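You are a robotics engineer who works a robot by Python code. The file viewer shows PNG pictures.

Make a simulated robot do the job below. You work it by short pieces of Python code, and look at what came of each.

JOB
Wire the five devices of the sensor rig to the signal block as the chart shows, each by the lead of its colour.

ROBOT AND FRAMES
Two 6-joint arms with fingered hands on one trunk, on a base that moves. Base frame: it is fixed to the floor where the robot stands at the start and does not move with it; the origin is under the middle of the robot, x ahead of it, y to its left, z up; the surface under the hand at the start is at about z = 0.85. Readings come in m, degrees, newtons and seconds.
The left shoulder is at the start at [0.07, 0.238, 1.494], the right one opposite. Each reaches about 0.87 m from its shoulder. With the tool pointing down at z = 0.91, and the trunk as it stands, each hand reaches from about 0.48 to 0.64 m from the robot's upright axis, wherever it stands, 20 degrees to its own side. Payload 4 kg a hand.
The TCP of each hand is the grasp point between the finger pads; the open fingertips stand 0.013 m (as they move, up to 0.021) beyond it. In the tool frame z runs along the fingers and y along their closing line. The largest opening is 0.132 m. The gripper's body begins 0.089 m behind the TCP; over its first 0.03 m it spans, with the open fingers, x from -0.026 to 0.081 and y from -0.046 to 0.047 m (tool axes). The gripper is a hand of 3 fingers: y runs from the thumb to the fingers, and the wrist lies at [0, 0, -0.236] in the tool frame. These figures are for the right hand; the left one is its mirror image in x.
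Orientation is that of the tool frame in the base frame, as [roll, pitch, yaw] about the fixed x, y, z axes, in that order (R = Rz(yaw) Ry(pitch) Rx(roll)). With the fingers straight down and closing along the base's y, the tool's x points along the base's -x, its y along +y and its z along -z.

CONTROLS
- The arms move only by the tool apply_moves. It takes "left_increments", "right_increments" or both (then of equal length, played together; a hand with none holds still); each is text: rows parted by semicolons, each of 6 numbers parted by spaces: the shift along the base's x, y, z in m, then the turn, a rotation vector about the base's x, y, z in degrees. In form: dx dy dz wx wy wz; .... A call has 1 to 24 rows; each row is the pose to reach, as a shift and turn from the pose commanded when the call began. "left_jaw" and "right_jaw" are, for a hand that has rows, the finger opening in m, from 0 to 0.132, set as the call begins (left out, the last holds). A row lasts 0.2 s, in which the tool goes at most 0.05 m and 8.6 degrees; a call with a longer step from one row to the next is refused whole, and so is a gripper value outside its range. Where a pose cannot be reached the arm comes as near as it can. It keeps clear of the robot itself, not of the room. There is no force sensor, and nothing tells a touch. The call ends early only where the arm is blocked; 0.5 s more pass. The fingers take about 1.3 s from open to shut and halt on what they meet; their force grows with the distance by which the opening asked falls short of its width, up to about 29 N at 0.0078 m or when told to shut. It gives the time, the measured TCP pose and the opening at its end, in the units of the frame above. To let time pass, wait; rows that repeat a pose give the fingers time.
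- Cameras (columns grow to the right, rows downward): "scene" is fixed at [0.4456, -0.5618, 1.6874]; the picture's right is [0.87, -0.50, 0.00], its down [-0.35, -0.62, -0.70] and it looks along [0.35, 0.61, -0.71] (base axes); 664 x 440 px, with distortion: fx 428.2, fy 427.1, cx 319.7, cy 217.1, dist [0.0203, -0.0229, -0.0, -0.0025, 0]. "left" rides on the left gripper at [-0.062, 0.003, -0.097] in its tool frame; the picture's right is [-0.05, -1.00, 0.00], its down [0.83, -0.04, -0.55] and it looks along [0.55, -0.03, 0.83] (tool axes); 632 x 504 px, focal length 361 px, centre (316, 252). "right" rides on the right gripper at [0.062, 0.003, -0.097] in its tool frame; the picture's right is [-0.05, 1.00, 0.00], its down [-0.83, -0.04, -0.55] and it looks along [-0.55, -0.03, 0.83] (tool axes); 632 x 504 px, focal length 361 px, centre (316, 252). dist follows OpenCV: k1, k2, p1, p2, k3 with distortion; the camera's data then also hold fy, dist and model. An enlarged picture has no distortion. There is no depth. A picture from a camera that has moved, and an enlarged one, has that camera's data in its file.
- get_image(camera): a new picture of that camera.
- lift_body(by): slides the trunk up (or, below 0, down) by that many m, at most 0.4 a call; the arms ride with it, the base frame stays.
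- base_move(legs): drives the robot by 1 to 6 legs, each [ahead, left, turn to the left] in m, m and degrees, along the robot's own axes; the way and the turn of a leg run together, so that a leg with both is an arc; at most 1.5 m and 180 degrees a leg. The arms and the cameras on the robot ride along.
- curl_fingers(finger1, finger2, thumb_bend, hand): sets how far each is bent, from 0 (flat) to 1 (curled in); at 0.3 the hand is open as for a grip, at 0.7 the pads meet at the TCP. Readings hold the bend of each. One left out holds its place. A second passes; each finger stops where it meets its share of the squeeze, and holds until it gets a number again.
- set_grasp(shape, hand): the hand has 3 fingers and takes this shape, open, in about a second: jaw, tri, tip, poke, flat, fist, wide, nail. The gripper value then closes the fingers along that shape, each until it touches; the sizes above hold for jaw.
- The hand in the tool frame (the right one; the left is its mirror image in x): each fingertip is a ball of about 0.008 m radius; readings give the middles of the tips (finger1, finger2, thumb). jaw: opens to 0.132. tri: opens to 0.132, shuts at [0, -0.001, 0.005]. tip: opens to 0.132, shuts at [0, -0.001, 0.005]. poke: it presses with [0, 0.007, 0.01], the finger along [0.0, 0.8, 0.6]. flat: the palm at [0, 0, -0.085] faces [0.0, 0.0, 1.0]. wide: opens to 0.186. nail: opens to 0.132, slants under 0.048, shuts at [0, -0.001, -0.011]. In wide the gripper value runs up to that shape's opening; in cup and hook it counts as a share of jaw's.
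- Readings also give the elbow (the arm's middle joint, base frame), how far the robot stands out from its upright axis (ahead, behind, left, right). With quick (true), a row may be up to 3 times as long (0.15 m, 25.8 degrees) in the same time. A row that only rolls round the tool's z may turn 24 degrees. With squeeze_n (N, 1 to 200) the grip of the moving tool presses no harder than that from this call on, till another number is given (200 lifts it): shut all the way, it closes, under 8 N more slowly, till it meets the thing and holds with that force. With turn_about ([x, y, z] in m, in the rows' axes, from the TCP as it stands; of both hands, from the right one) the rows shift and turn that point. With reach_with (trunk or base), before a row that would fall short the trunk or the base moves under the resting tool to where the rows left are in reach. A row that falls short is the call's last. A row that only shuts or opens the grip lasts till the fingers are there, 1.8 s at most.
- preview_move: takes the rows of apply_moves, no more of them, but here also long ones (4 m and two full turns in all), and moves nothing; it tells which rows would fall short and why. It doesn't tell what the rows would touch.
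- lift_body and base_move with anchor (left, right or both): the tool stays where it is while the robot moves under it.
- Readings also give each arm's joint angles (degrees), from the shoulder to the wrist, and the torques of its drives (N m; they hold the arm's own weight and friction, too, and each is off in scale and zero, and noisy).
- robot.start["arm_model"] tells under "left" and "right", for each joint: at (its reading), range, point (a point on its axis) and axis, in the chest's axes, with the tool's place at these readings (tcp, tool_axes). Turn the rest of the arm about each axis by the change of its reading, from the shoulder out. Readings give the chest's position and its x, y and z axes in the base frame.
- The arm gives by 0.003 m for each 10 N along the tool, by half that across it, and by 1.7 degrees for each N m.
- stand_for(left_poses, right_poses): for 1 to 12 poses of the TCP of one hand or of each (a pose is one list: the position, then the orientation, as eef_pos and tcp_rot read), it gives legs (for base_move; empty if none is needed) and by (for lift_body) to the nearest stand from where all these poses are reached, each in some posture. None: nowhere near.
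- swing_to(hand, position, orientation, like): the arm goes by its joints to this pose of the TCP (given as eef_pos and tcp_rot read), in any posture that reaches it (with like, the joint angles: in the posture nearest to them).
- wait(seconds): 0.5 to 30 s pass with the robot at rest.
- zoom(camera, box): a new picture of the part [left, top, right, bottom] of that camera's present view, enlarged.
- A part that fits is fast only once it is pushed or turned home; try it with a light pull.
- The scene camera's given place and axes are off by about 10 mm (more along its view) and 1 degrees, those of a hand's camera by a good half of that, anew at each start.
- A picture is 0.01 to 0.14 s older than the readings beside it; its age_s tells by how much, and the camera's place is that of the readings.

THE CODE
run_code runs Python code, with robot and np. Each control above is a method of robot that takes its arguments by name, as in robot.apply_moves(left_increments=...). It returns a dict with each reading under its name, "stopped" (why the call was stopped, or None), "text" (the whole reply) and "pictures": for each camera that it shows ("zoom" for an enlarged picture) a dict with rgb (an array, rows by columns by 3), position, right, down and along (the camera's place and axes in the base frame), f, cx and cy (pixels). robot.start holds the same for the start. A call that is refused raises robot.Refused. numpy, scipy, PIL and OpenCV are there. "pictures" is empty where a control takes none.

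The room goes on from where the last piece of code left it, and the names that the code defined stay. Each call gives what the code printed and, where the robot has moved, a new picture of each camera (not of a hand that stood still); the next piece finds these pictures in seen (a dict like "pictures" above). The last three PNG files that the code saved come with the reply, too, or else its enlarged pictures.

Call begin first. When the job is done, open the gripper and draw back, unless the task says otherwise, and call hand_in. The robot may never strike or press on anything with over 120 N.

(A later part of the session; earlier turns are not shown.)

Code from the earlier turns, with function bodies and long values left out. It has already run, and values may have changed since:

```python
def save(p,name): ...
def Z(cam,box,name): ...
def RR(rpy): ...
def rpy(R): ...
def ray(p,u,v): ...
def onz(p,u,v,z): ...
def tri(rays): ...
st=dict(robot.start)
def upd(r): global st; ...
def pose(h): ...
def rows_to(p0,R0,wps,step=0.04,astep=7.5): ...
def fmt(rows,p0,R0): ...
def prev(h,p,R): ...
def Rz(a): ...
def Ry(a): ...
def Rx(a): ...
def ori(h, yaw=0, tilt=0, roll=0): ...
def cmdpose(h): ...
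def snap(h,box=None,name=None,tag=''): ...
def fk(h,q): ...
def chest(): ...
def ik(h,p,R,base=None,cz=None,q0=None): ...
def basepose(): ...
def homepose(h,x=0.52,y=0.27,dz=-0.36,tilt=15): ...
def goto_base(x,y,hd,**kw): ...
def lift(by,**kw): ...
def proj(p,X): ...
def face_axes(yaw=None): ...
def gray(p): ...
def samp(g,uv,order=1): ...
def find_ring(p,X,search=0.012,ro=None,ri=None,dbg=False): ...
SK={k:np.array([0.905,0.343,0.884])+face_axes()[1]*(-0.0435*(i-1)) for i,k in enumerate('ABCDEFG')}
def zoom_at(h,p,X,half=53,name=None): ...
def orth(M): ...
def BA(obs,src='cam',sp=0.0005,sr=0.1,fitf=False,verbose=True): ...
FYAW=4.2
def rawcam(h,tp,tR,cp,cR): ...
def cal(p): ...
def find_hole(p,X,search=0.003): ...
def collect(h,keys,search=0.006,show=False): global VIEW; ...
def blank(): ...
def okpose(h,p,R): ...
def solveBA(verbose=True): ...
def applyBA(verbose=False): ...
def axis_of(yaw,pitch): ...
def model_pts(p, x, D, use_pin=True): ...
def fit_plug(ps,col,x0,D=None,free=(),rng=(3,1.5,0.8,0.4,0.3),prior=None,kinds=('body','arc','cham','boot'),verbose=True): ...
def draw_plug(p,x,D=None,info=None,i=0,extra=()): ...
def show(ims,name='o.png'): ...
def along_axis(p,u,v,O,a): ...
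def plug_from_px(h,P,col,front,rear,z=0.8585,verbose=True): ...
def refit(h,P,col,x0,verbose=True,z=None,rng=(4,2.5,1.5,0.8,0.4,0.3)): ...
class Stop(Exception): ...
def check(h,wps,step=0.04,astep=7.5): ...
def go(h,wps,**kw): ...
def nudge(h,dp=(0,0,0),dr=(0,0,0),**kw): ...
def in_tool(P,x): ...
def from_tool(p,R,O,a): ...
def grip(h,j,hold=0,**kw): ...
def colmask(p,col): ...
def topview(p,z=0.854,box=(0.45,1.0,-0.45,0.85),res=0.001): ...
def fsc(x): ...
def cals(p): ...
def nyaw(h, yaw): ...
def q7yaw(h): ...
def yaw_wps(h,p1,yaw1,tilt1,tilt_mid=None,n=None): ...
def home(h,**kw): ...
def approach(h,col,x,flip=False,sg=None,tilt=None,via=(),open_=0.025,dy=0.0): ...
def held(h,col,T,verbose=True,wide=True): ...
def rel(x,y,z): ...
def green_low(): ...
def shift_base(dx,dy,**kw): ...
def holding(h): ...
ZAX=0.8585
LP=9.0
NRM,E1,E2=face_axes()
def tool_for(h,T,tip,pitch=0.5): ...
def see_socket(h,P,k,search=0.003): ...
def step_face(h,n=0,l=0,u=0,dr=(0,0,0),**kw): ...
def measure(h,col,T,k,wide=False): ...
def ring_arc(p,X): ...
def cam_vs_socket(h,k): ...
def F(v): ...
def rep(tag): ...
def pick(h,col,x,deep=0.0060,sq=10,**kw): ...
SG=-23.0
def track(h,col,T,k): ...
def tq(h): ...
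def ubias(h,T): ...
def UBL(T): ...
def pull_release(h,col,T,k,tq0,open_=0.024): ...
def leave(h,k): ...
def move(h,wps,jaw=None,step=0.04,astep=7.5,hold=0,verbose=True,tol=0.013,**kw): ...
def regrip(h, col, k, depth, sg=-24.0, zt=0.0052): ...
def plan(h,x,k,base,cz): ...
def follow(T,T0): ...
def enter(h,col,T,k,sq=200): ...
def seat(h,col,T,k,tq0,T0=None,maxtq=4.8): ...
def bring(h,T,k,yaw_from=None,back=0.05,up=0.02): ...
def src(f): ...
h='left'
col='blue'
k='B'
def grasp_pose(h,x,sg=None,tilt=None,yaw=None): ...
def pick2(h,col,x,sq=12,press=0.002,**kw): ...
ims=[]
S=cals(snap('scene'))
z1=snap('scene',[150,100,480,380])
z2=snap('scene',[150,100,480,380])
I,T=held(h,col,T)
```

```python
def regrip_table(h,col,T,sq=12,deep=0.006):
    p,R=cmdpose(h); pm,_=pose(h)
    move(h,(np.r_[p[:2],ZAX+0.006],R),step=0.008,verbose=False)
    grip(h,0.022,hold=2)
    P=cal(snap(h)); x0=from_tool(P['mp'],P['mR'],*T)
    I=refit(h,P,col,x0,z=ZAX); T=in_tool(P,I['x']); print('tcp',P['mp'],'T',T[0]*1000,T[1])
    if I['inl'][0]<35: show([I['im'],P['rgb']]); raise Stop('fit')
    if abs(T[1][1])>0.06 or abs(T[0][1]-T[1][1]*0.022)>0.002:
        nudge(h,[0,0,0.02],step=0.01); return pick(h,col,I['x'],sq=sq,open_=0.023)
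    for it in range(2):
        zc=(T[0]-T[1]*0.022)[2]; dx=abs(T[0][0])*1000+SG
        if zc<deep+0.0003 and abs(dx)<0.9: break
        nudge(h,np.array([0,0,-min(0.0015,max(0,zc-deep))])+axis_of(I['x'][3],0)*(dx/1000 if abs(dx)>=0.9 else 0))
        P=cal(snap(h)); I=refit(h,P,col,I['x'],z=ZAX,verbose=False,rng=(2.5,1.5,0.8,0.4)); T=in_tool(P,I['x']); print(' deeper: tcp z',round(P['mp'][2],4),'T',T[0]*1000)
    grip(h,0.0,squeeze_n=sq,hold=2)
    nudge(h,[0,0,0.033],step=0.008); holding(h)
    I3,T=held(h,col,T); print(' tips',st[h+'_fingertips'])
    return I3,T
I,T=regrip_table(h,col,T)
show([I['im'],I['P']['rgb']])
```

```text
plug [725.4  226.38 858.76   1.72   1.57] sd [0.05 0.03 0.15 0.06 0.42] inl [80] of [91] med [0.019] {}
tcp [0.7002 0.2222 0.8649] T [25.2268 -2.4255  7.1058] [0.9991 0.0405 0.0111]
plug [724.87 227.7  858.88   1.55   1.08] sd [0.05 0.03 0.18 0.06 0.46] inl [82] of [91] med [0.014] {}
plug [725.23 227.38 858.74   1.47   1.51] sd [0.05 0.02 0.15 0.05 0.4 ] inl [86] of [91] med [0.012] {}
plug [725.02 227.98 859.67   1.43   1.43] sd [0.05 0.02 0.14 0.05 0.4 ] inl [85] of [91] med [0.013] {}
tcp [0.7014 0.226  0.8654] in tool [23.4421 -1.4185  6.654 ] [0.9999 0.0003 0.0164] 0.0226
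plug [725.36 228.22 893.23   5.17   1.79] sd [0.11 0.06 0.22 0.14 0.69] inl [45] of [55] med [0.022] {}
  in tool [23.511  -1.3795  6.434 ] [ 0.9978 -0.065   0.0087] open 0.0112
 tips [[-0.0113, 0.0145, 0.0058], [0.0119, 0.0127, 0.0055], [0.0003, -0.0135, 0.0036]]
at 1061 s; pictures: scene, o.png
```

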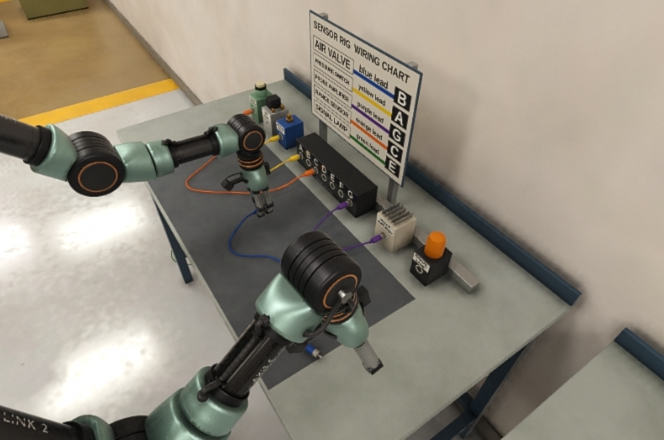

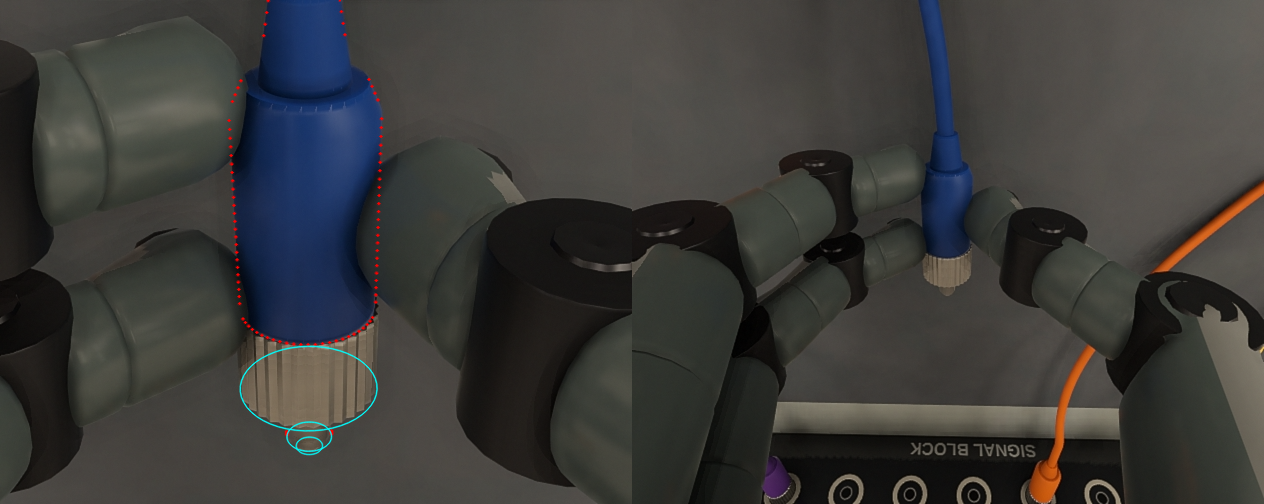

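```python
go(h,[(np.array([0.685,0.205,1.065]),ori(h,4,16))],step=0.018,astep=6); holding(h)
goto_base(0.243,0.075,4); holding(h)
lift(-0.10); holding(h)
I,T=held(h,col,T)
bring(h,T,k,back=0.02,up=0.02)
def near(h,col,T,k,n=3.0):
    I,T=measure(h,col,T,k,wide=True); e=I['e']
    if abs(I['x'][3]-FYAW)>1.2 or abs(I['x'][4]-0.7)>1.8:
        dr=E2*(-(I['x'][3]-FYAW))+E1*(I['x'][4]-0.7)*0.7
        step_face(h,0,0,0,dr=dr); I,T=measure(h,col,T,k); e=I['e']
    step_face(h,e[0]-7.5,e[1],e[2]-ubias(h,T),step=0.005)
    I,T=measure(h,col,T,k); e=I['e']
    step_face(h,e[0]-n,e[1],e[2]-ubias(h,T)-0.3,step=0.003)
    return track(h,col,T,k)
I,T=near(h,col,T,k); T0=T; tq0=tq(h)
def bright(im,g=0.6): return (255*(np.asarray(im)/255.)**g).astype('uint8')
show([bright(I['z']['rgb']),I['sock'],I['im']])
```

```text
left at [0.6869 0.2041 1.0696] err mm [ 1.9 -0.9  4.6] open 0.0113 q [26.3, -1.2, 0.0, 95.6, -1.4, -106.0, -90.4]
base None [0.2434, 0.0688, 3.8] [0.2495, 0.0681, 1.4306]
lift None [0.2506, 0.0688, 1.3324]
plug [842.76 344.44 969.34   7.56  18.12] sd [0.12 0.05 0.25 0.11 0.75] inl [44] of [52] med [0.032] {}
  in tool [24.0243 -1.4231  5.8405] [ 0.9975 -0.0616 -0.035 ] open 0.0113
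left at [0.8573 0.34   0.8979] err mm [ 1.5 -1.5  0.5] open 0.0113 q [44.1, -0.8, 0.0, 53.6, -0.4, -99.2, -92.7]
hole-tip n,l,u [19.15 -1.04  0.8 ] ring yaw,pitch [ 0.7 -1.2] inl [44] T [23.7 -1.7  5.9] | hole-SK [-0.6 -1.   1.5] r 3.27 69 | ring (np.float64(9.81), 83)
hole-tip n,l,u [19.57 -0.42  0.53] ring yaw,pitch [-0.1  0.5] inl [44] T [23.7 -1.7  5.8] | hole-SK [ 0.2 -1.3  1.1] r 3.24 70 | ring (np.float64(9.717), 82)
hole-tip n,l,u [6.99 1.29 1.11] ring yaw,pitch [-0.1 -0.7] inl [47] T [23.8 -1.7  6.4] | hole-SK [ 0.1 -0.7  0.3] r 3.25 70 | ring (np.float64(9.721), 78)
t 1074.7 read n,l,u [ 2.97 -0.62 -2.13] image n0,l 0.97 -0.78 yaw,pitch [-0.5 -0.2] inl [50] T [24.  -1.5  6.5] lag [-0.9 -0.1 -0.5] tq [17.9, 0.22, -0.05, 6.25, 0.1, -0.06]
at 1075 s; pictures: scene, right, left, o.png
```

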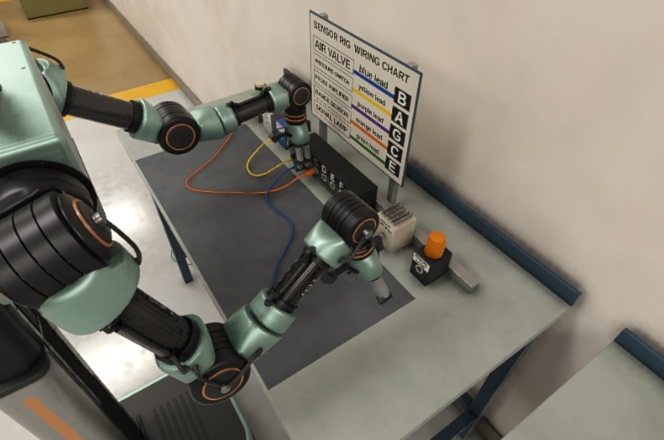

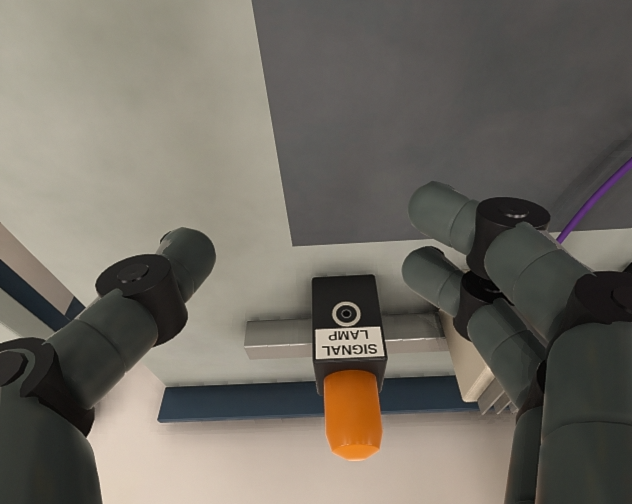

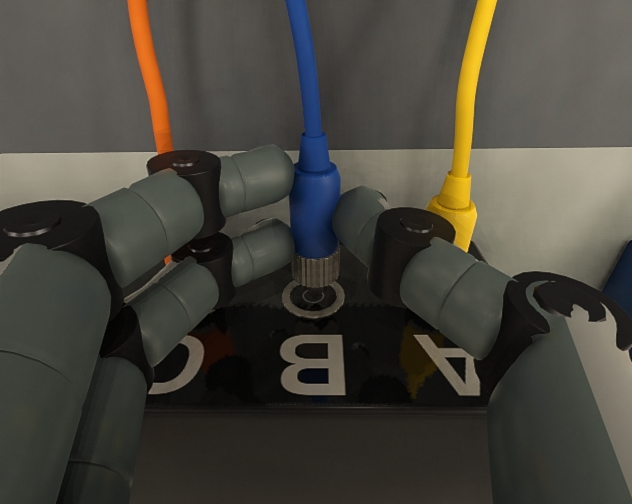

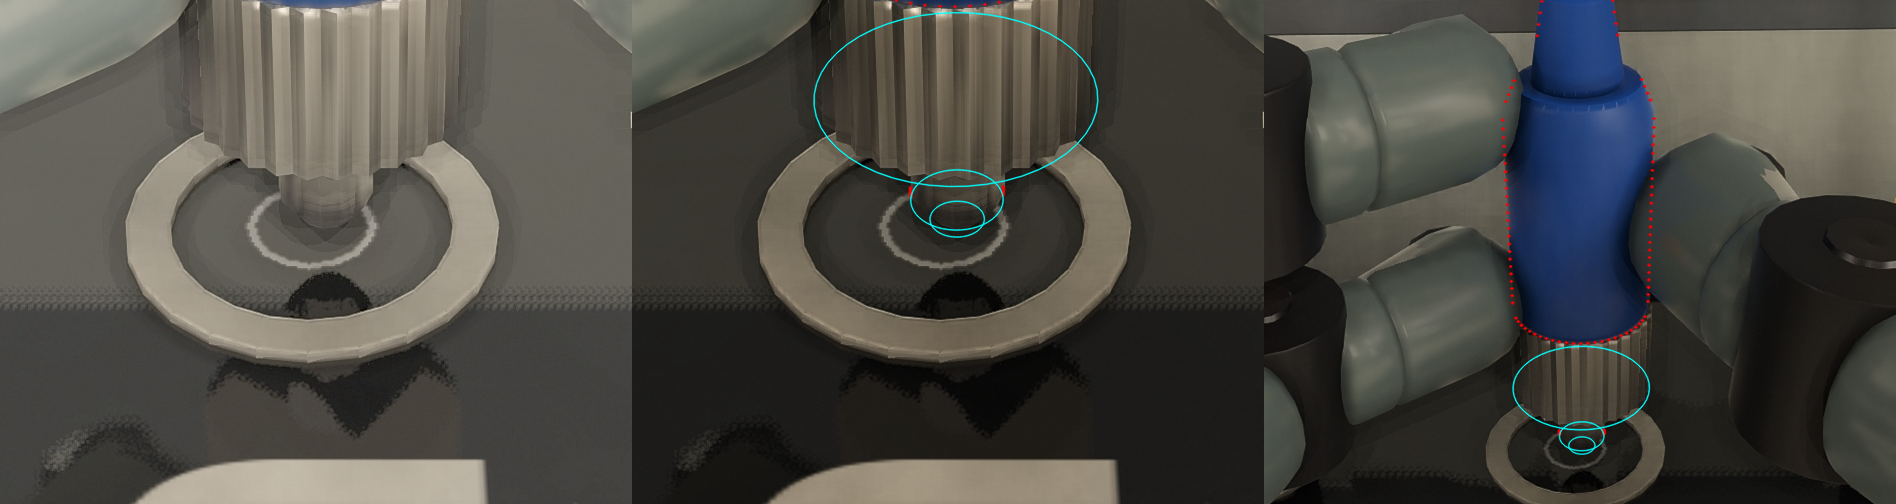

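```python
def mirror(I,k):
    z=I['z']; tip=I['x'][:3]/1000+axis_of(*I['x'][3:])*LP/1000
    ut,vt=np.ravel(proj(z,tip))[:2]; s=z['f']/2150.; vt+=9*s
    fr=ring_arc(z,SK[k]); 
    if fr is None: return None
    uh,vh=np.ravel(proj(z,fr))[:2]
    g=np.asarray(z['rgb']).astype(float).mean(2); bg=np.median(g[int(vh)-10:int(vh)+10,int(uh)-115:int(uh)-85])
    colm=g[:,int(ut)-10:int(ut)+14].mean(1); vr=None
    for v in range(int(vt),int(vh+85*s)):
        if colm[v:v+4].max()<0.68*bg: vr=v; break
    if vr is None: return None
    pu=np.ravel(proj(z,fr+E2*0.001))[1]-vh; pn=np.ravel(proj(z,fr+NRM*0.001))[1]-vh
    u=(vh-(vt+vr)/2)/pu; n=(vr-vt)/2/pn+0.6
    print('   mirror: u %.2f n %.2f'%(u,n),'px',round(vt),vr,round(vh),'bg',round(bg))
    return u,n
print(mirror(I,k))
m=(-1.75,2.0)
for it in range(4):
    step_face(h,min(0,m[1]-2.0),np.clip(I['l0'],-1,1)*0.9,np.clip((m[0]-0.2)*0.85,-1.7,1.2))
    holding(h); I,T=track(h,col,T,k); m=mirror(I,k)
    if m is None: break
    if -0.2<m[0]<0.7 and abs(I['l0'])<0.5: break
show([bright(I['z']['rgb']),I['im']])
```

```text
mirror: u 0.23 n 0.68 px 225 227 228 bg 51
(np.float64(0.22867401100229062), np.float64(0.683046139480144))
t 1075.1 read n,l,u [ 1.86 -0.68  0.39] image n0,l 2.80 -0.55 yaw,pitch [-0.5 -0.1] inl [48] T [24.  -1.5  6.5] lag [-2.  -0.8  0.4] tq [18.32, -0.34, 0.02, 5.96, 0.12, 0.01]
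   mirror: u 2.25 n 0.69 px 211 213 237 bg 51
t 1075.7 read n,l,u [4.26 1.31 0.15] image n0,l 4.55 1.00 yaw,pitch [-0.4 -0.2] inl [46] T [23.9 -1.5  6.5] lag [-0.9  0.7  1.3] tq [17.9, 0.66, -0.03, 6.07, 0.15, -0.13]
   mirror: u -0.12 n 4.64 px 183 284 232 bg 50
t 1076.5 read n,l,u [4.11 0.09 1.06] image n0,l 5.33 -0.49 yaw,pitch [-0.5 -0. ] inl [49] T [24.  -1.5  6.4] lag [-1.1  0.4  2. ] tq [18.61, 0.47, -0.01, 5.85, 0.19, 0.02]
   mirror: u 5.01 n 0.66 px 172 174 231 bg 51
t 1076.9 read n,l,u [ 4.06  0.12 -1.52] image n0,l 4.28 -0.58 yaw,pitch [-0.4  0. ] inl [46] T [24.  -1.6  6.5] lag [-2.4  0.1  0.6] tq [17.83, 0.55, -0.04, 6.09, 0.16, -0.11]
   mirror: u -0.92 n 5.09 px 205 317 251 bg 50
at 1077 s; pictures: scene, o.png
```

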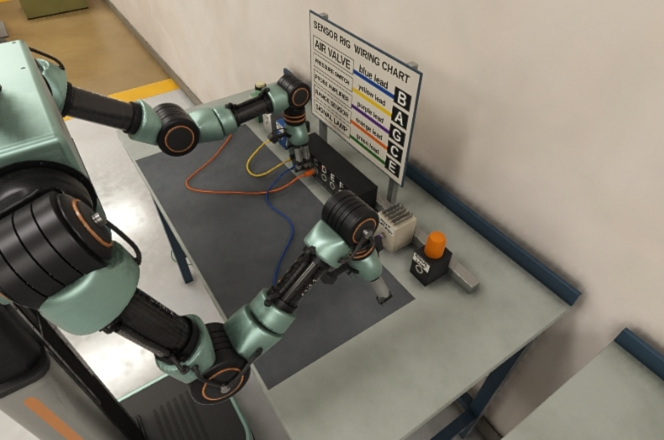

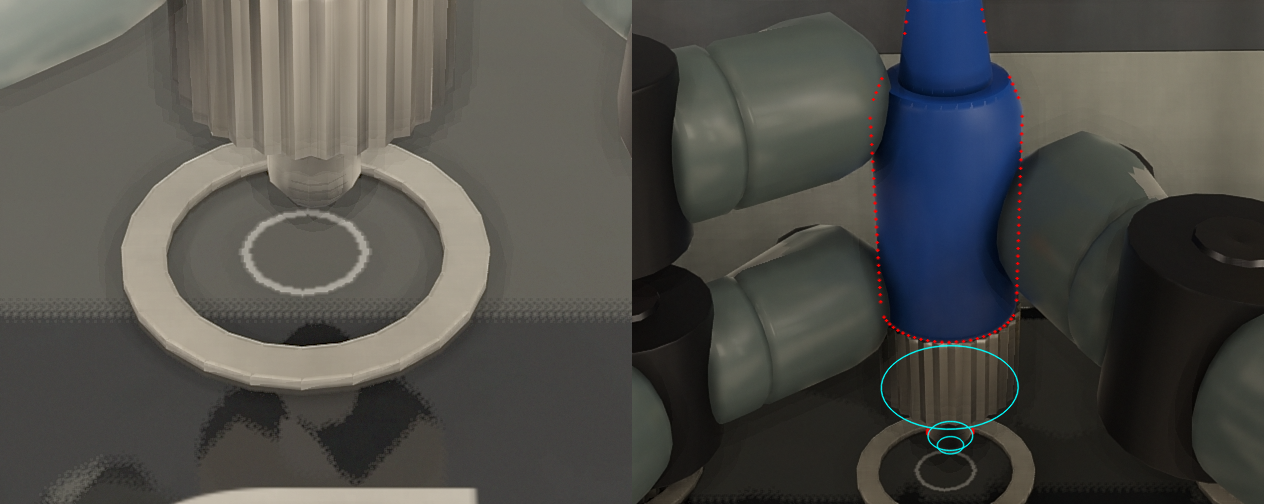

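```python
def mirror(I,k):
    z=I['z']; tip=I['x'][:3]/1000+axis_of(*I['x'][3:])*LP/1000
    ut,vt=np.ravel(proj(z,tip))[:2]; s=z['f']/2150.; vt+=12*s
    fr=ring_arc(z,SK[k]); 
    if fr is None: return None
    uh,vh=np.ravel(proj(z,fr))[:2]
    g=np.asarray(z['rgb']).astype(float).mean(2); bg=np.median(g[int(vh)-10:int(vh)+10,int(uh)-115:int(uh)-85])
    colm=g[:,int(ut)-10:int(ut)+14].mean(1); vr=None
    for v in range(int(vt+6*s),int(vh+85*s)):
        if colm[v:v+7].max()<0.55*bg: vr=v; break
    if vr is None: return None
    pu=np.ravel(proj(z,fr+E2*0.001))[1]-vh; pn=np.ravel(proj(z,fr+NRM*0.001))[1]-vh
    u=(vh-(vt+vr)/2)/pu; n=(vr-vt)/2/pn+0.6
    print('   mirror: u %.2f n %.2f'%(u,n),'px',round(vt),vr,round(vh),'bg',round(bg))
    return u,n
m=mirror(I,k); ims=[]
for it in range(4):
    step_face(h,np.clip(m[1]-2.6,-1,2.2),np.clip(I['l0'],-1,1)*0.7,np.clip((m[0]-0.2)*0.7,-1.2,1.0),hold=1)
    holding(h); I,T=track(h,col,T,k); m=mirror(I,k); ims.append(bright(I['z']['rgb']))
    if m is None: break
    if -0.3<m[0]<0.7 and abs(I['l0'])<0.55 and m[1]<3.3: break
show(ims[-3:])
```

```text
mirror: u -1.10 n 5.01 px 208 318 251 bg 50
t 1078.0 read n,l,u [2.54 0.97 0.39] image n0,l 3.25 0.64 yaw,pitch [-0.8 -0.7] inl [50] T [24.  -1.4  6.8] lag [-1.8  0.3  1.2] tq [18.83, -0.35, 0.02, 5.98, 0.07, 0.01]
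   mirror: u 0.50 n 2.49 px 203 251 233 bg 54
t 1078.5 read n,l,u [2.63 1.5  0.82] image n0,l 4.04 0.76 yaw,pitch [-0.7 -0.4] inl [49] T [24.  -1.4  6.7] lag [-1.8  1.3  2. ] tq [18.09, 0.31, -0.03, 6.33, 0.13, -0.1]
   mirror: u 0.59 n 3.18 px 199 264 238 bg 50
t 1079.4 read n,l,u [ 2.55 -1.07  0.03] image n0,l 3.36 -0.89 yaw,pitch [-0.6 -0.7] inl [47] T [23.9 -1.4  6.7] lag [-1.3 -0.7  1.4] tq [18.88, -0.33, -0.01, 5.82, 0.04, 0.04]
   mirror: u 0.24 n 2.83 px 210 266 241 bg 52
t 1080.0 read n,l,u [ 2.4  -0.83 -0.02] image n0,l 3.15 -0.66 yaw,pitch [-0.7 -0.6] inl [50] T [24.  -1.4  6.8] lag [-1.2 -1.2  1.3] tq [18.43, -0.26, -0.05, 5.98, 0.11, -0.06]
   mirror: u 0.09 n 2.75 px 210 264 238 bg 49
at 1080 s; pictures: scene, o.png
```

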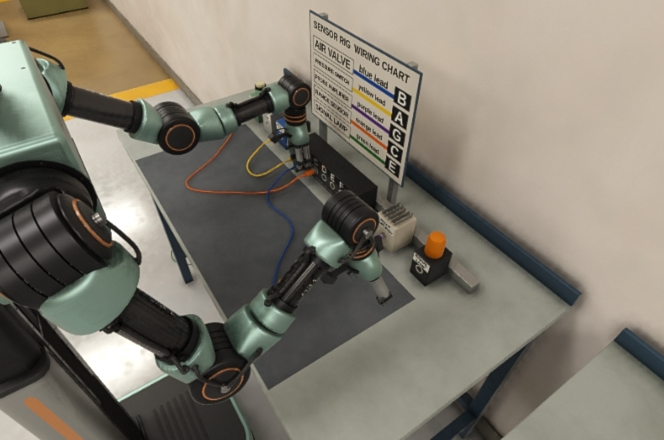

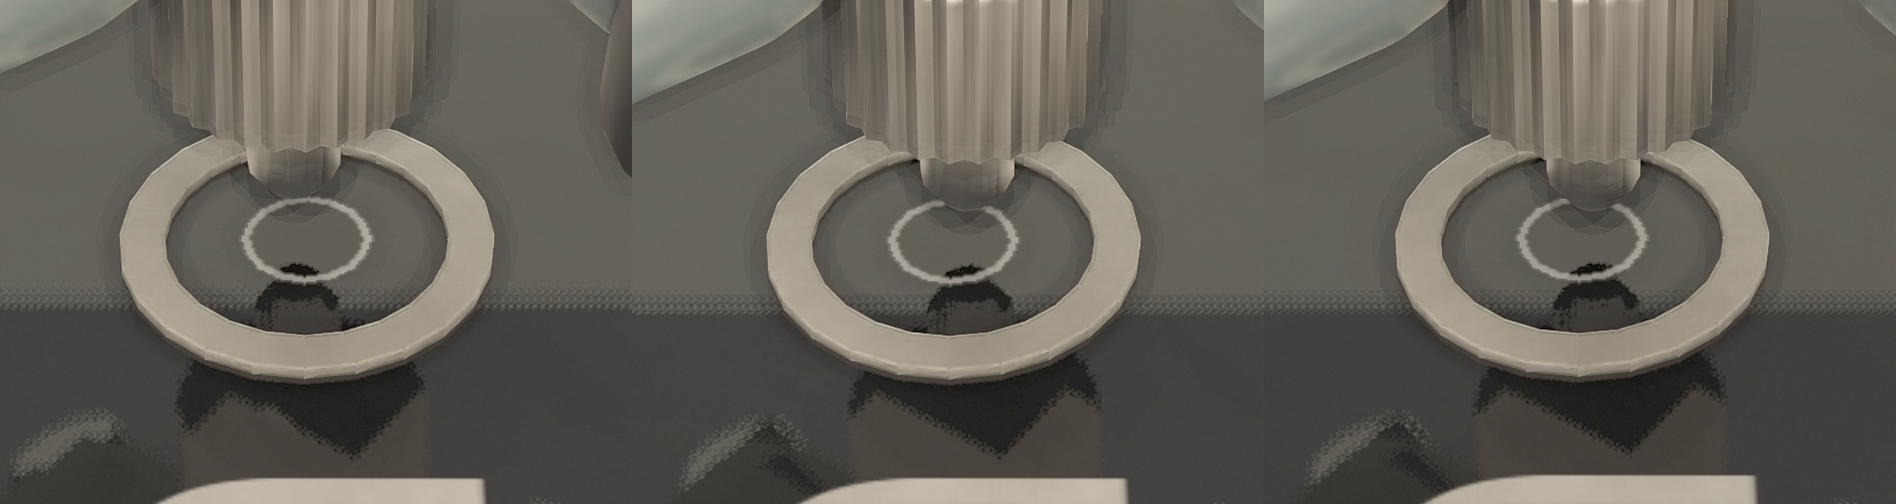

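```python
T0=T; tq0=tq(h); ims=[]
n=2.8;l=0;u=-0.3
for i in range(6):
    step_face(h,n,l,u); holding(h); I,T=track(h,col,T,k); ims.append(bright(I['z']['rgb'])); n=1.5; l=0; u=follow(T,T0)
    dep=I['n0'] if np.isfinite(I['n0']) else I['e'][0]+1
    if T[0][2]-T0[0][2]>0.0015 or abs(I['x'][4])>4.5 or abs(I['x'][3]-FYAW)>3.5: print('levered'); break
    if abs(tq(h)-tq0)>1.2: print('resistance'); break
    if dep<-4.0: break
print(st[h+'_opening'])
show(ims[-2:]+[I['im']])
```

```text
t 1080.5 read n,l,u [-0.1  -0.14  0.19] image n0,l 0.76 -0.51 yaw,pitch [-0.8 -0.5] inl [49] T [24.  -1.4  6.7] lag [-0.9 -0.5  1.3] tq [18.51, 0.62, -0.01, 5.93, 0.14, -0.06]
t 1081.0 read n,l,u [-0.99  0.69  0.07] image n0,l -0.39 0.07 yaw,pitch [-0.5  0.2] inl [50] T [23.9 -1.5  6.4] lag [-0.3  0.5  1.6] tq [18.72, -0.43, -0.01, 5.95, 0.11, 0.09]
t 1081.6 read n,l,u [-0.83  0.01  0.66] image n0,l -0.94 -0.12 yaw,pitch [-0.  -1.2] inl [49] T [23.5 -1.7  6.7] lag [0.9 0.1 1.6] tq [19.89, -0.36, 0.02, 6.36, 0.19, 0.55]
t 1082.2 read n,l,u [-3.78  0.33 -0.32] image n0,l -2.85 0.13 yaw,pitch [-0.1  0.5] inl [47] T [23.6 -2.   6.4] lag [-0.4  0.8  1.2] tq [20.36, -0.67, 0.02, 6.48, 0.16, 0.96]
t 1082.9 read n,l,u [-4.07  0.22  0.03] image n0,l -2.82 0.03 yaw,pitch [-0.7 -0.8] inl [48] T [23.5 -1.8  6.9] lag [0.7 0.3 0.8] tq [20.3, -0.1, 0.03, 6.86, 0.1, 1.08]
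t 1083.6 read n,l,u [-3.85  0.65  0.37] image n0,l -3.54 0.08 yaw,pitch [-0.3  0.7] inl [47] T [23.5 -2.   6.4] lag [2.4 1.  1.9] tq [21.12, 0.31, -0.01, 6.76, 0.21, 1.41]
resistance
0.0099
at 1084 s; pictures: scene, left, o.png
```

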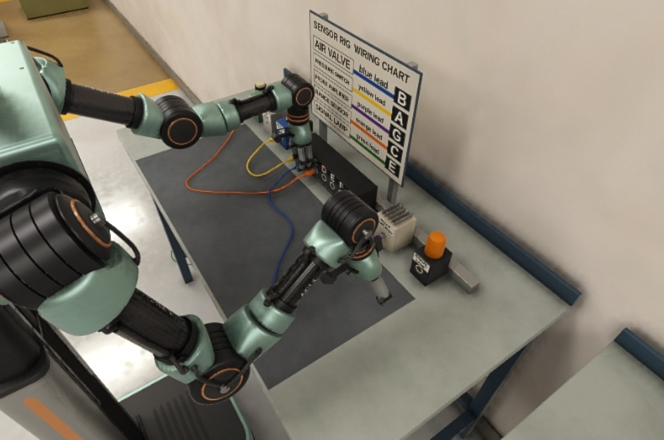

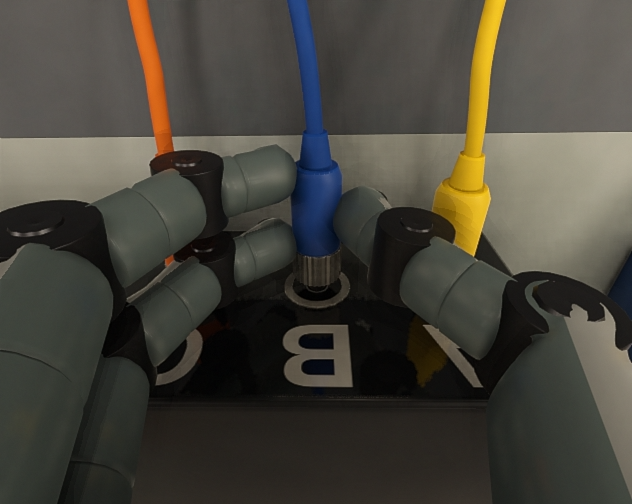

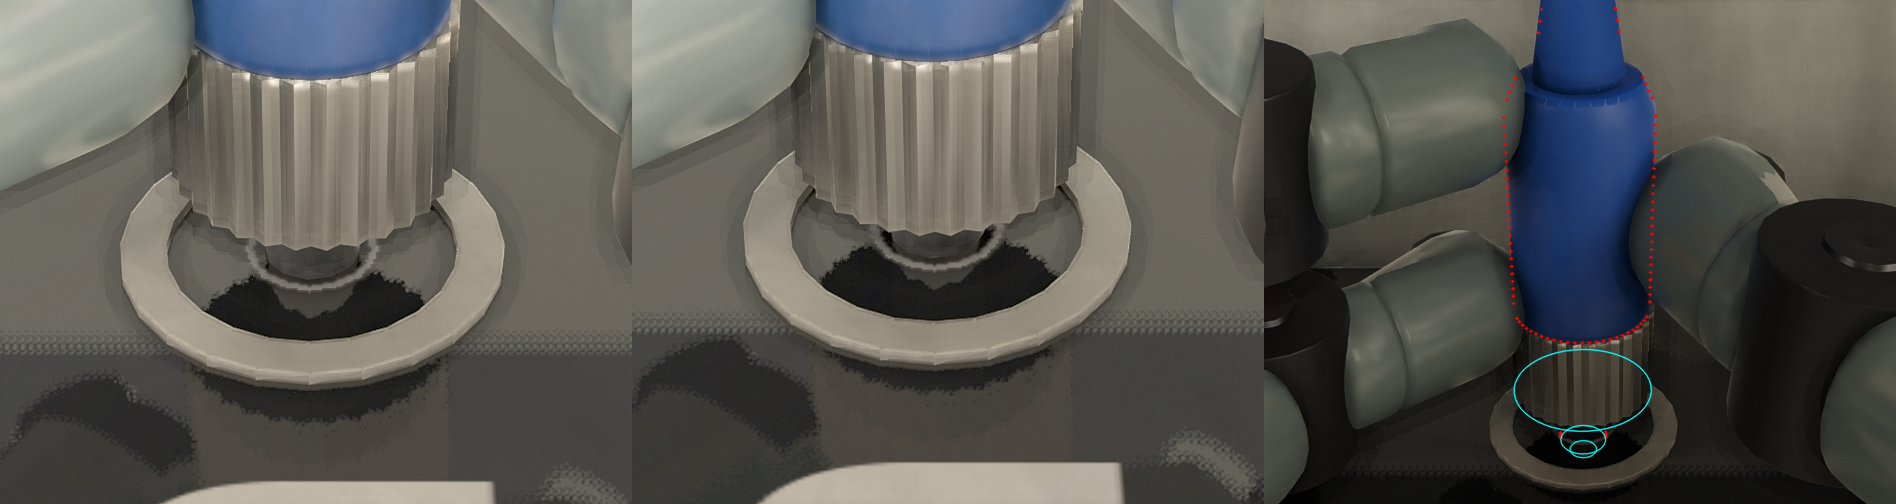

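```python
grip(h,0.0,squeeze_n=18,hold=1)
T,ims2,I=seat(h,col,T,k,tq0,T0)
print(st[h+'_opening'],st[h+'_fingertips'])
show([bright(i) for i in ims2[-2:]]+[I['im']])
```

```text
t 1084.7 read n,l,u [-5.62  1.06  0.66] image n0,l -4.10 -0.14 yaw,pitch [0.8 0.4] inl [44] T [23.1 -2.2  5.9] lag [1.9 1.8 2.7] tq [21.69, -0.66, -0.06, 7.34, 0.15, 1.97]
t 1085.1 read n,l,u [-5.99 -0.61 -0.28] image n0,l -4.91 -0.11 yaw,pitch [ 0.  -0.1] inl [44] T [22.8 -1.9  6. ] lag [ 2.8 -0.3  2.1] tq [22.71, 0.57, -0.03, 8.32, 0.16, 2.63]
t 1085.6 read n,l,u [-5.81  0.11  1.03] image n0,l -5.24 -0.09 yaw,pitch [-0.4 -0.3] inl [45] T [22.7 -1.8  6. ] lag [4.4 0.2 3.8] tq [24.2, 0.87, -0.02, 8.56, 0.07, 3.15]
t 1086.3 read n,l,u [-10.16   0.37  -0.51] image n0,l nan nan yaw,pitch [-0.3 -1.6] inl [46] T [22.8 -1.8  6.6] lag [1.7 0.6 2. ] tq [22.9, 0.07, 0.01, 8.69, 0.08, 2.36]
t 1086.7 read n,l,u [-9.76  0.45 -0.14] image n0,l -9.22 -0.08 yaw,pitch [-0.4 -1.3] inl [46] T [22.6 -1.7  6.5] lag [3.6 0.6 2.5] tq [23.88, 0.96, -0.05, 8.87, 0.04, 2.9]
at the stop
0.0105 [[-0.012, 0.0136, 0.0047], [0.0129, 0.0125, 0.0058], [0.0002, -0.0144, 0.0039]]
at 1087 s; pictures: scene, left, o.png
```

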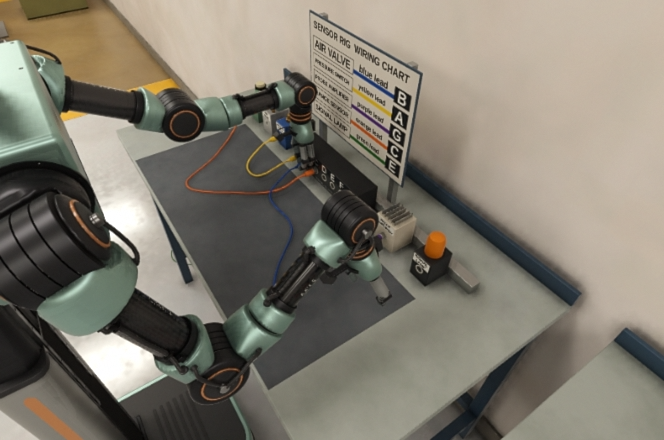

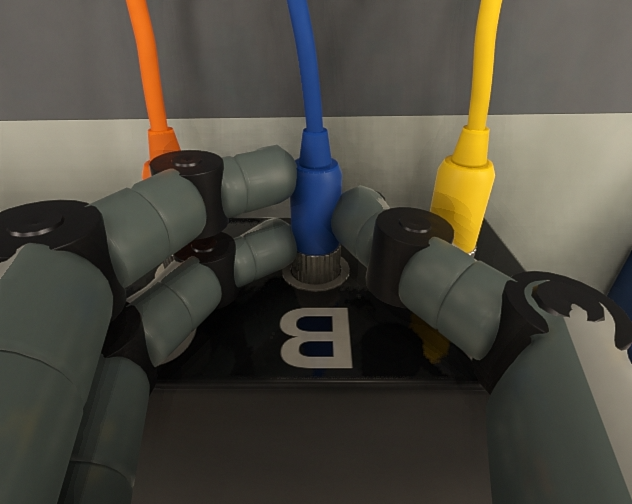

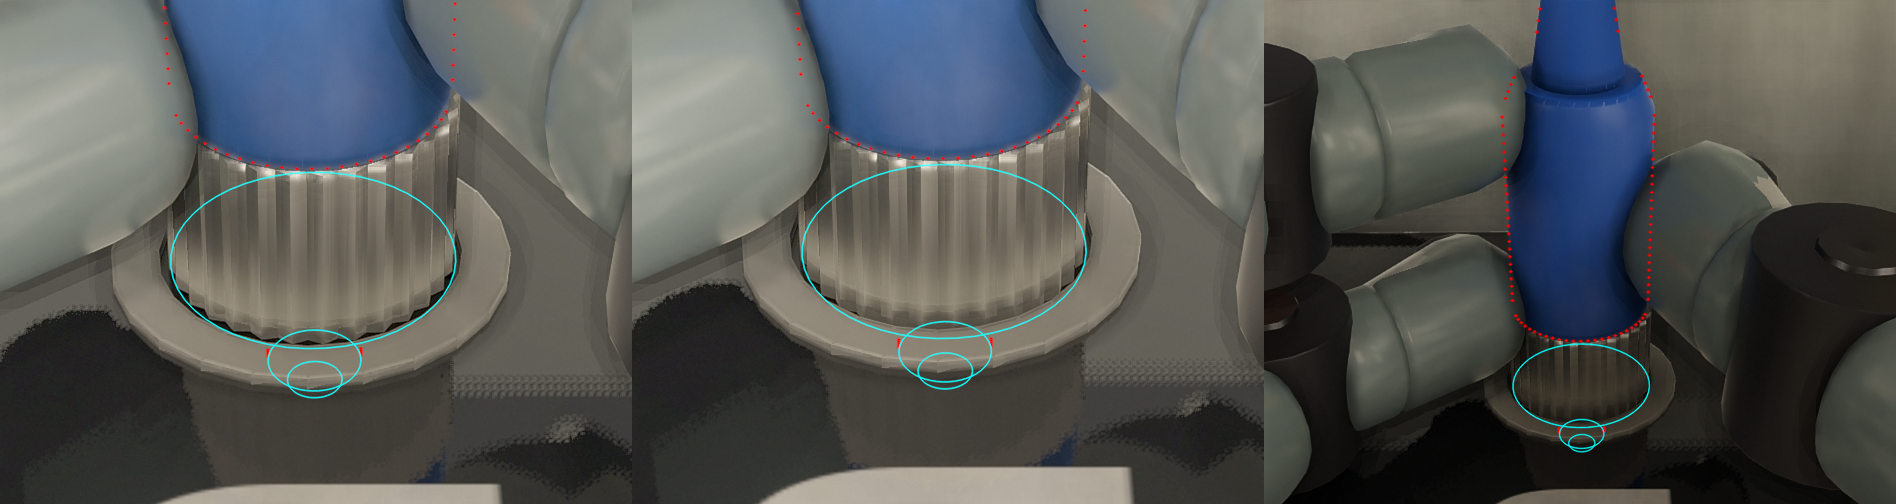

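```python
ims=[]; last=I['n0']
for i in range(3):
    step_face(h,1.4,0,0); holding(h); I,T=track(h,col,T,k); ims.append(bright(I['z']['rgb']))
    if abs(tq(h)-tq0)>3.9 or (np.isfinite(I['n0']) and abs(I['n0']-last)<0.2 and i>0): break
    last=I['n0']
I,T=pull_release(h,col,T,k,tq0,open_=0.021)
ims.append(bright(I['z']['rgb']))
a=leave(h,k)
show(ims[-2:]+[a])
```

```text
t 1087.1 read n,l,u [-9.83  0.45 -0.49] image n0,l -9.56 -0.07 yaw,pitch [-0.3 -0.1] inl [44] T [22.6 -1.8  6. ] lag [4.8 0.6 2.8] tq [24.55, 0.77, -0.06, 8.91, -0.04, 3.24]
t 1087.4 read n,l,u [-9.61  0.19 -0.65] image n0,l -9.46 -0.07 yaw,pitch [-0.1 -0.2] inl [46] T [22.4 -1.9  5.9] lag [6.3 0.5 2.7] tq [24.84, -0.04, -0.04, 9.58, -0.04, 3.71]
t 1087.9 read n,l,u [-10.26   0.46  -0.19] image n0,l -9.65 -0.14 yaw,pitch [0.2 0.1] inl [45] T [23.2 -2.   6.1] lag [-1.   0.9  3.2] tq [20.13, -0.28, -0.05, 7.12, 0.09, 1.01]
t 1088.5 read n,l,u [-9.5   0.54 -0.3 ] image n0,l -9.31 -0.10 yaw,pitch [ 0.1 -0.7] inl [44] T [23.6 -2.   6.8] lag [-1.1  0.9  2.3] tq [19.74, 0.37, 0.04, 6.2, 0.07, -0.21]
t 1089.2 read n,l,u [-10.87   0.61   0.78] image n0,l -9.55 -0.06 yaw,pitch [ 0.2 -1.2] inl [46] T [23.9 -1.8  7.5] lag [-3.5  0.9  2.7] tq [18.19, -0.2, -0.03, 6.11, 0.08, -0.97]
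t 1091.0 read n,l,u [-9.92 -0.13  0.66] image n0,l -9.92 0.08 yaw,pitch [ 0.1 -0.7] inl [82] T [23.9 -2.3  8.3] lag [-1.1  0.5  1.8] tq [18.62, 0.1, -0.04, 5.89, 0.12, -0.06]
at 1093 s; pictures: scene, left, o.png
```

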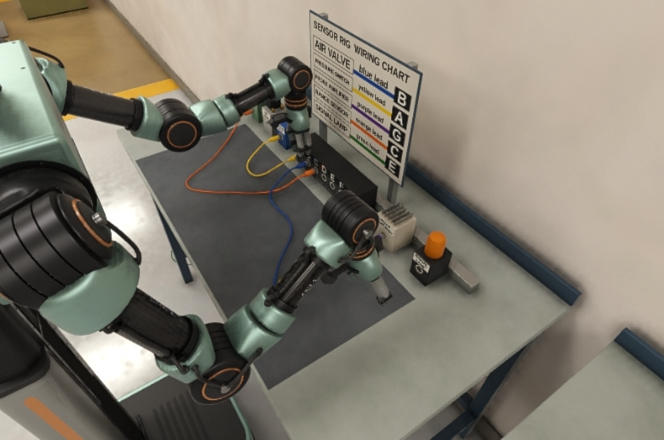

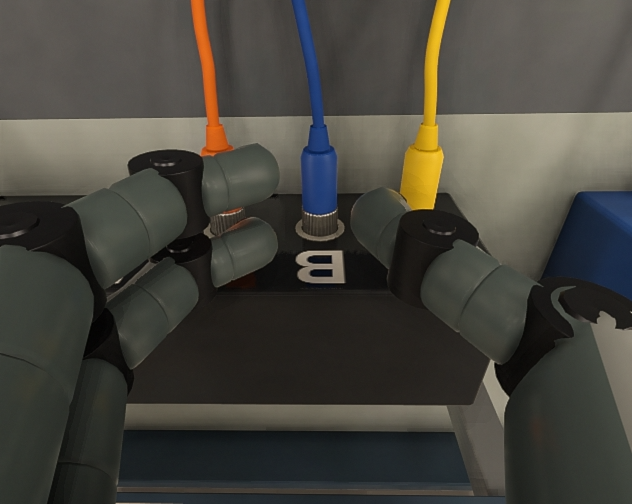

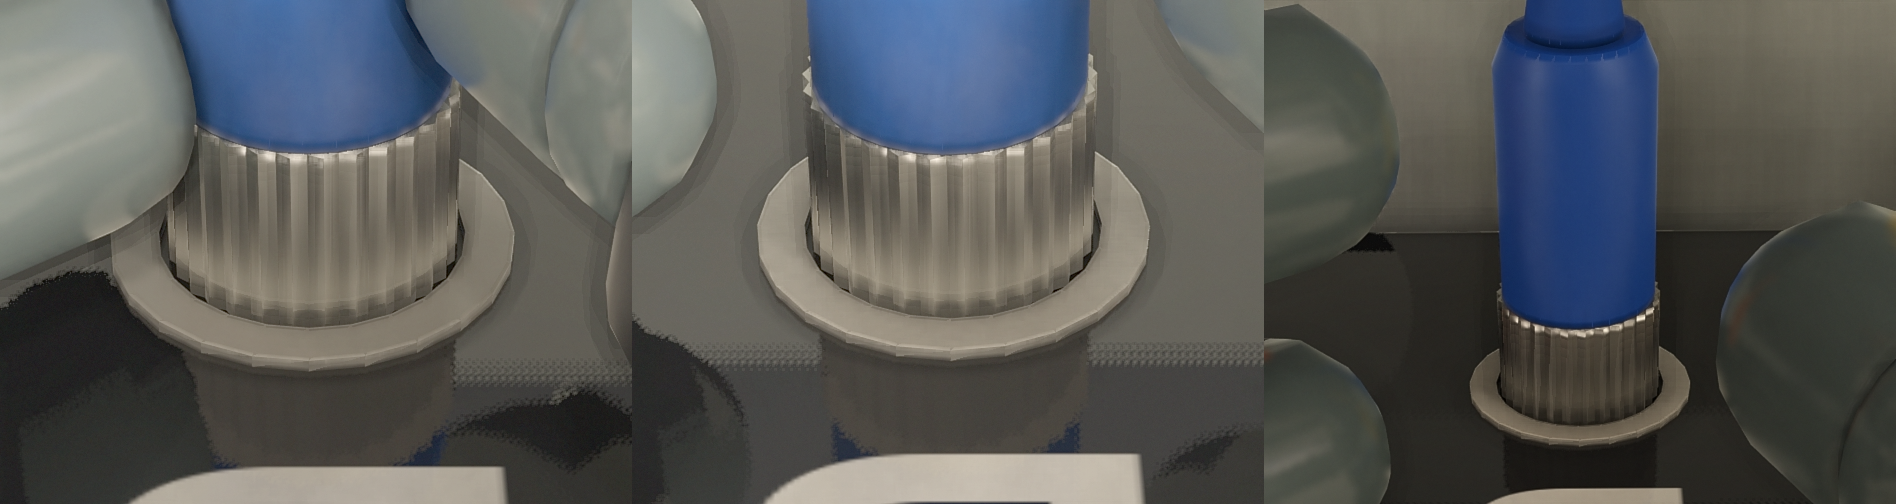

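```python
p,R=cmdpose(h); go(h,[(p-NRM*0.03+[0,0,0.02],ori(h,4,12))])
lift(0.10)
goto_base(0.13,-0.12,-12)
home(h)
S=cals(snap('scene')); z=snap('scene',[200,140,440,380])
show([z['rgb'],topview(S,box=(0.45,1.0,-0.35,0.8))])
```

```text
left at [0.845  0.3391 0.964 ] err mm [ 0.5 -1.6 -1.6] open 0.0226 q [32.9, -1.4, 0.0, 84.2, -1.3, -104.9, -89.9]
lift None [0.2517, 0.0693, 1.4294]
base None [0.1338, -0.1162, -11.8] [0.139, -0.1185, 1.4277]
left at [0.698  0.041  1.0675] err mm [-0.  -0.8 -0.2] open 0.0226 q [15.6, 8.9, 0.0, 111.7, 9.4, -111.8, -86.1]
at 1100 s; pictures: scene, right, left, o.png
```

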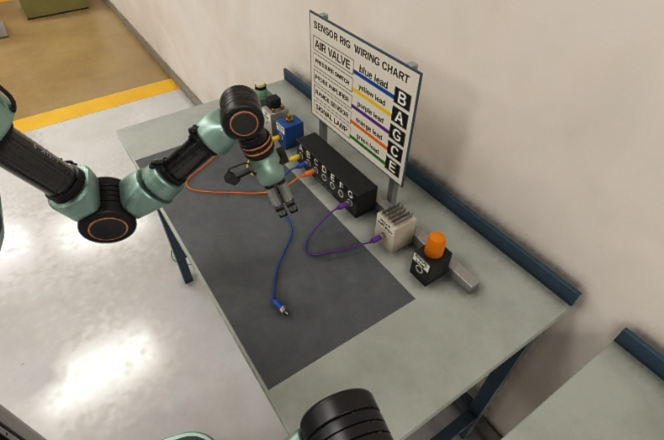

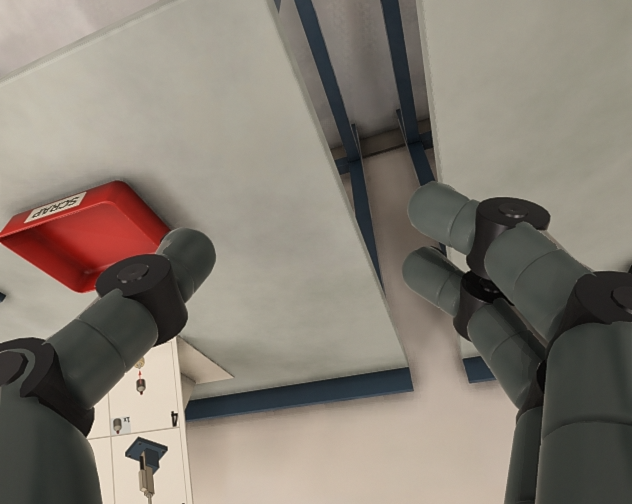

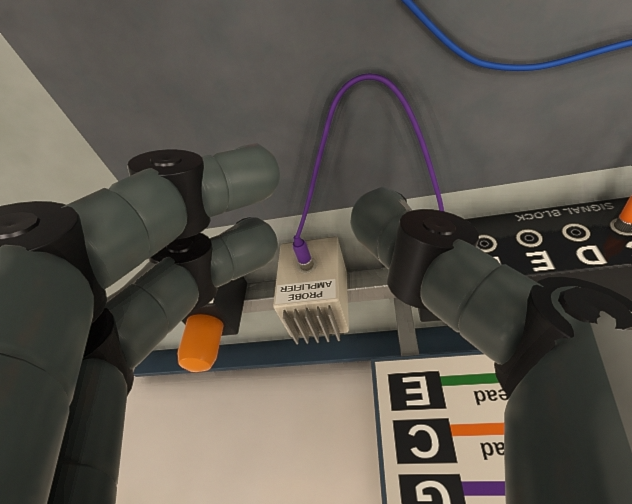

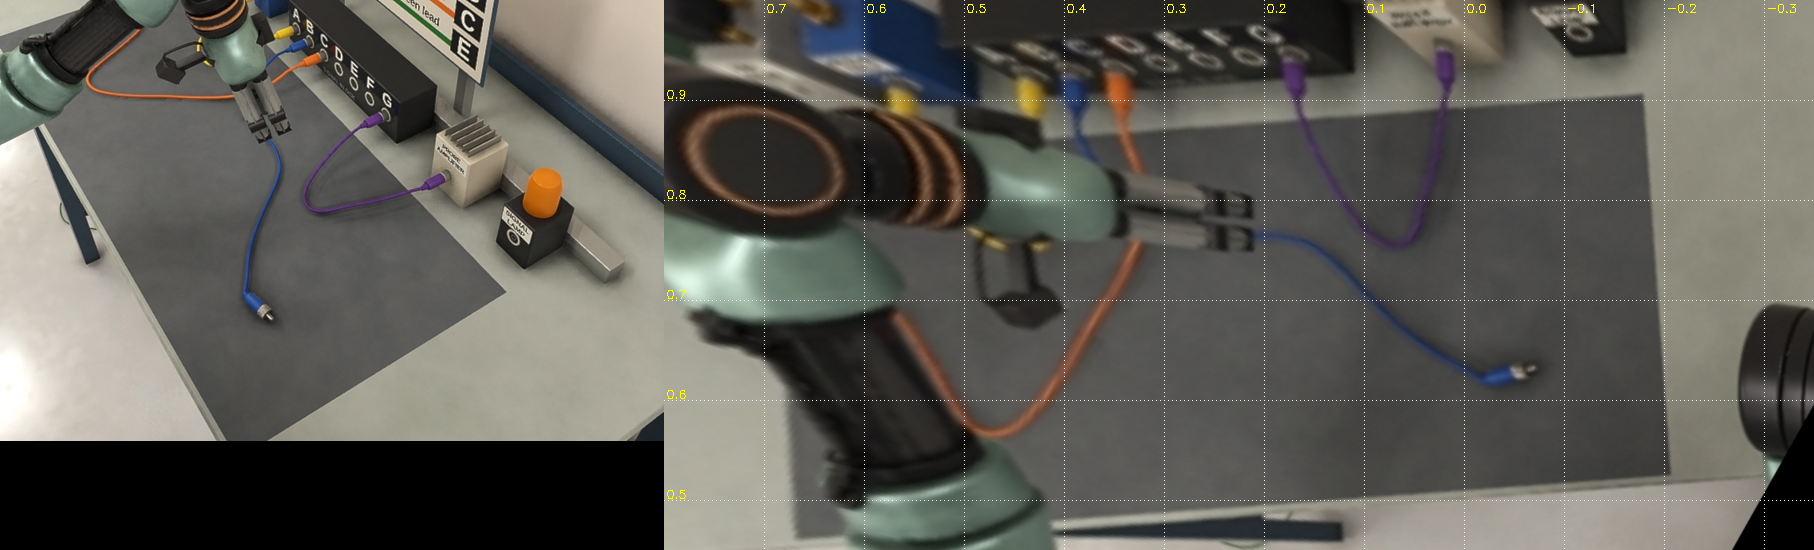

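```python
k='valve'
f=onz(S,284.5,311.5,ZAX); r_=onz(S,275,302,ZAX); xg=np.r_[f*1000,np.degrees(np.arctan2(*(f-r_)[1::-1])),0]; print(xg)
gp,gR=grasp_pose(h,xg); print(ik(h,gp,gR),ik(h,gp+[0,0,0.07],gR))
go(h,yaw_wps(h,gp+[0,0,0.07],xg[3],2),jaw=0.023)
P=cal(snap(h)); I=refit(h,P,col,xg,z=ZAX); print(I['x'],I['inl'])
if I['inl'][0]>55:
    I,T=pick(h,col,I['x'],sq=12,open_=0.023)
    show([I['im'],I['P']['rgb']])
else: show([I['im'],P['rgb']])
```

```text
[629.1158 -65.8283 858.5    -76.5517   0.    ]
(array([   7.,   -9.,   85.,   -7.,  -91., -154.]), 0.0) (array([   8.,  -11.,   96.,   -9., -104., -156.]), 0.0)
left at [ 0.6221 -0.0425  0.9382] err mm [-1.1  0.9  3.2] open 0.025 q [8.1, -9.9, 0.0, 97.4, -8.1, -104.5, -155.0]
plug [629.64 -68.94 859.58 -75.58   2.13] sd [0.03 0.05 0.2  0.06 0.41] inl [81] of [89] med [0.015] {}
[629.6427 -68.9375 859.5759 -75.5824   2.1283] [81]
left hand would fall short: row 1 (row 1: the arm would meet the robot's body; short by 0.015 m and 1.0 degrees; another posture of the arm reaches the last pose; with reach_with the robot looks for a place from which the rows are in reach)
left fingertips at the last pose, as now bent (base frame): [[0.602, -0.041, 0.887], [0.609, -0.064, 0.888], [0.644, -0.042, 0.888]]
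Traceback (most recent call last):
  File "code133", line 8, in <module>
    I,T=pick(h,col,I['x'],sq=12,open_=0.023)
        ~~~~^^^^^^^^^^^^^^^^^^^^^^^^^^^^^^^^
  File "code67", line 5, in pick
    I,T=approach(h,col,x,**kw)
        ~~~~~~~~^^^^^^^^^^^^^^
  File "code44", line 15, in approach
    go(h,list(via)+[(gp+[0,0,0.05],gR),(gp+[0,0,0.026],gR)],jaw=open_,verbose=False)
    ~~^^^^^^^^^^^^^^^^^^^^^^^^^^^^^^^^^^^^^^^^^^^^^^^^^^^^^^^^^^^^^^^^^^^^^^^^^^^^^^
  File "code23", line 11, in go
    if not ok: print(t); raise Stop('unreachable')
                         ^^^^^^^^^^^^^^^^^^^^^^^^^
Stop: unreachable
at 1102 s; pictures: scene, left, 2148_zoom.png
```

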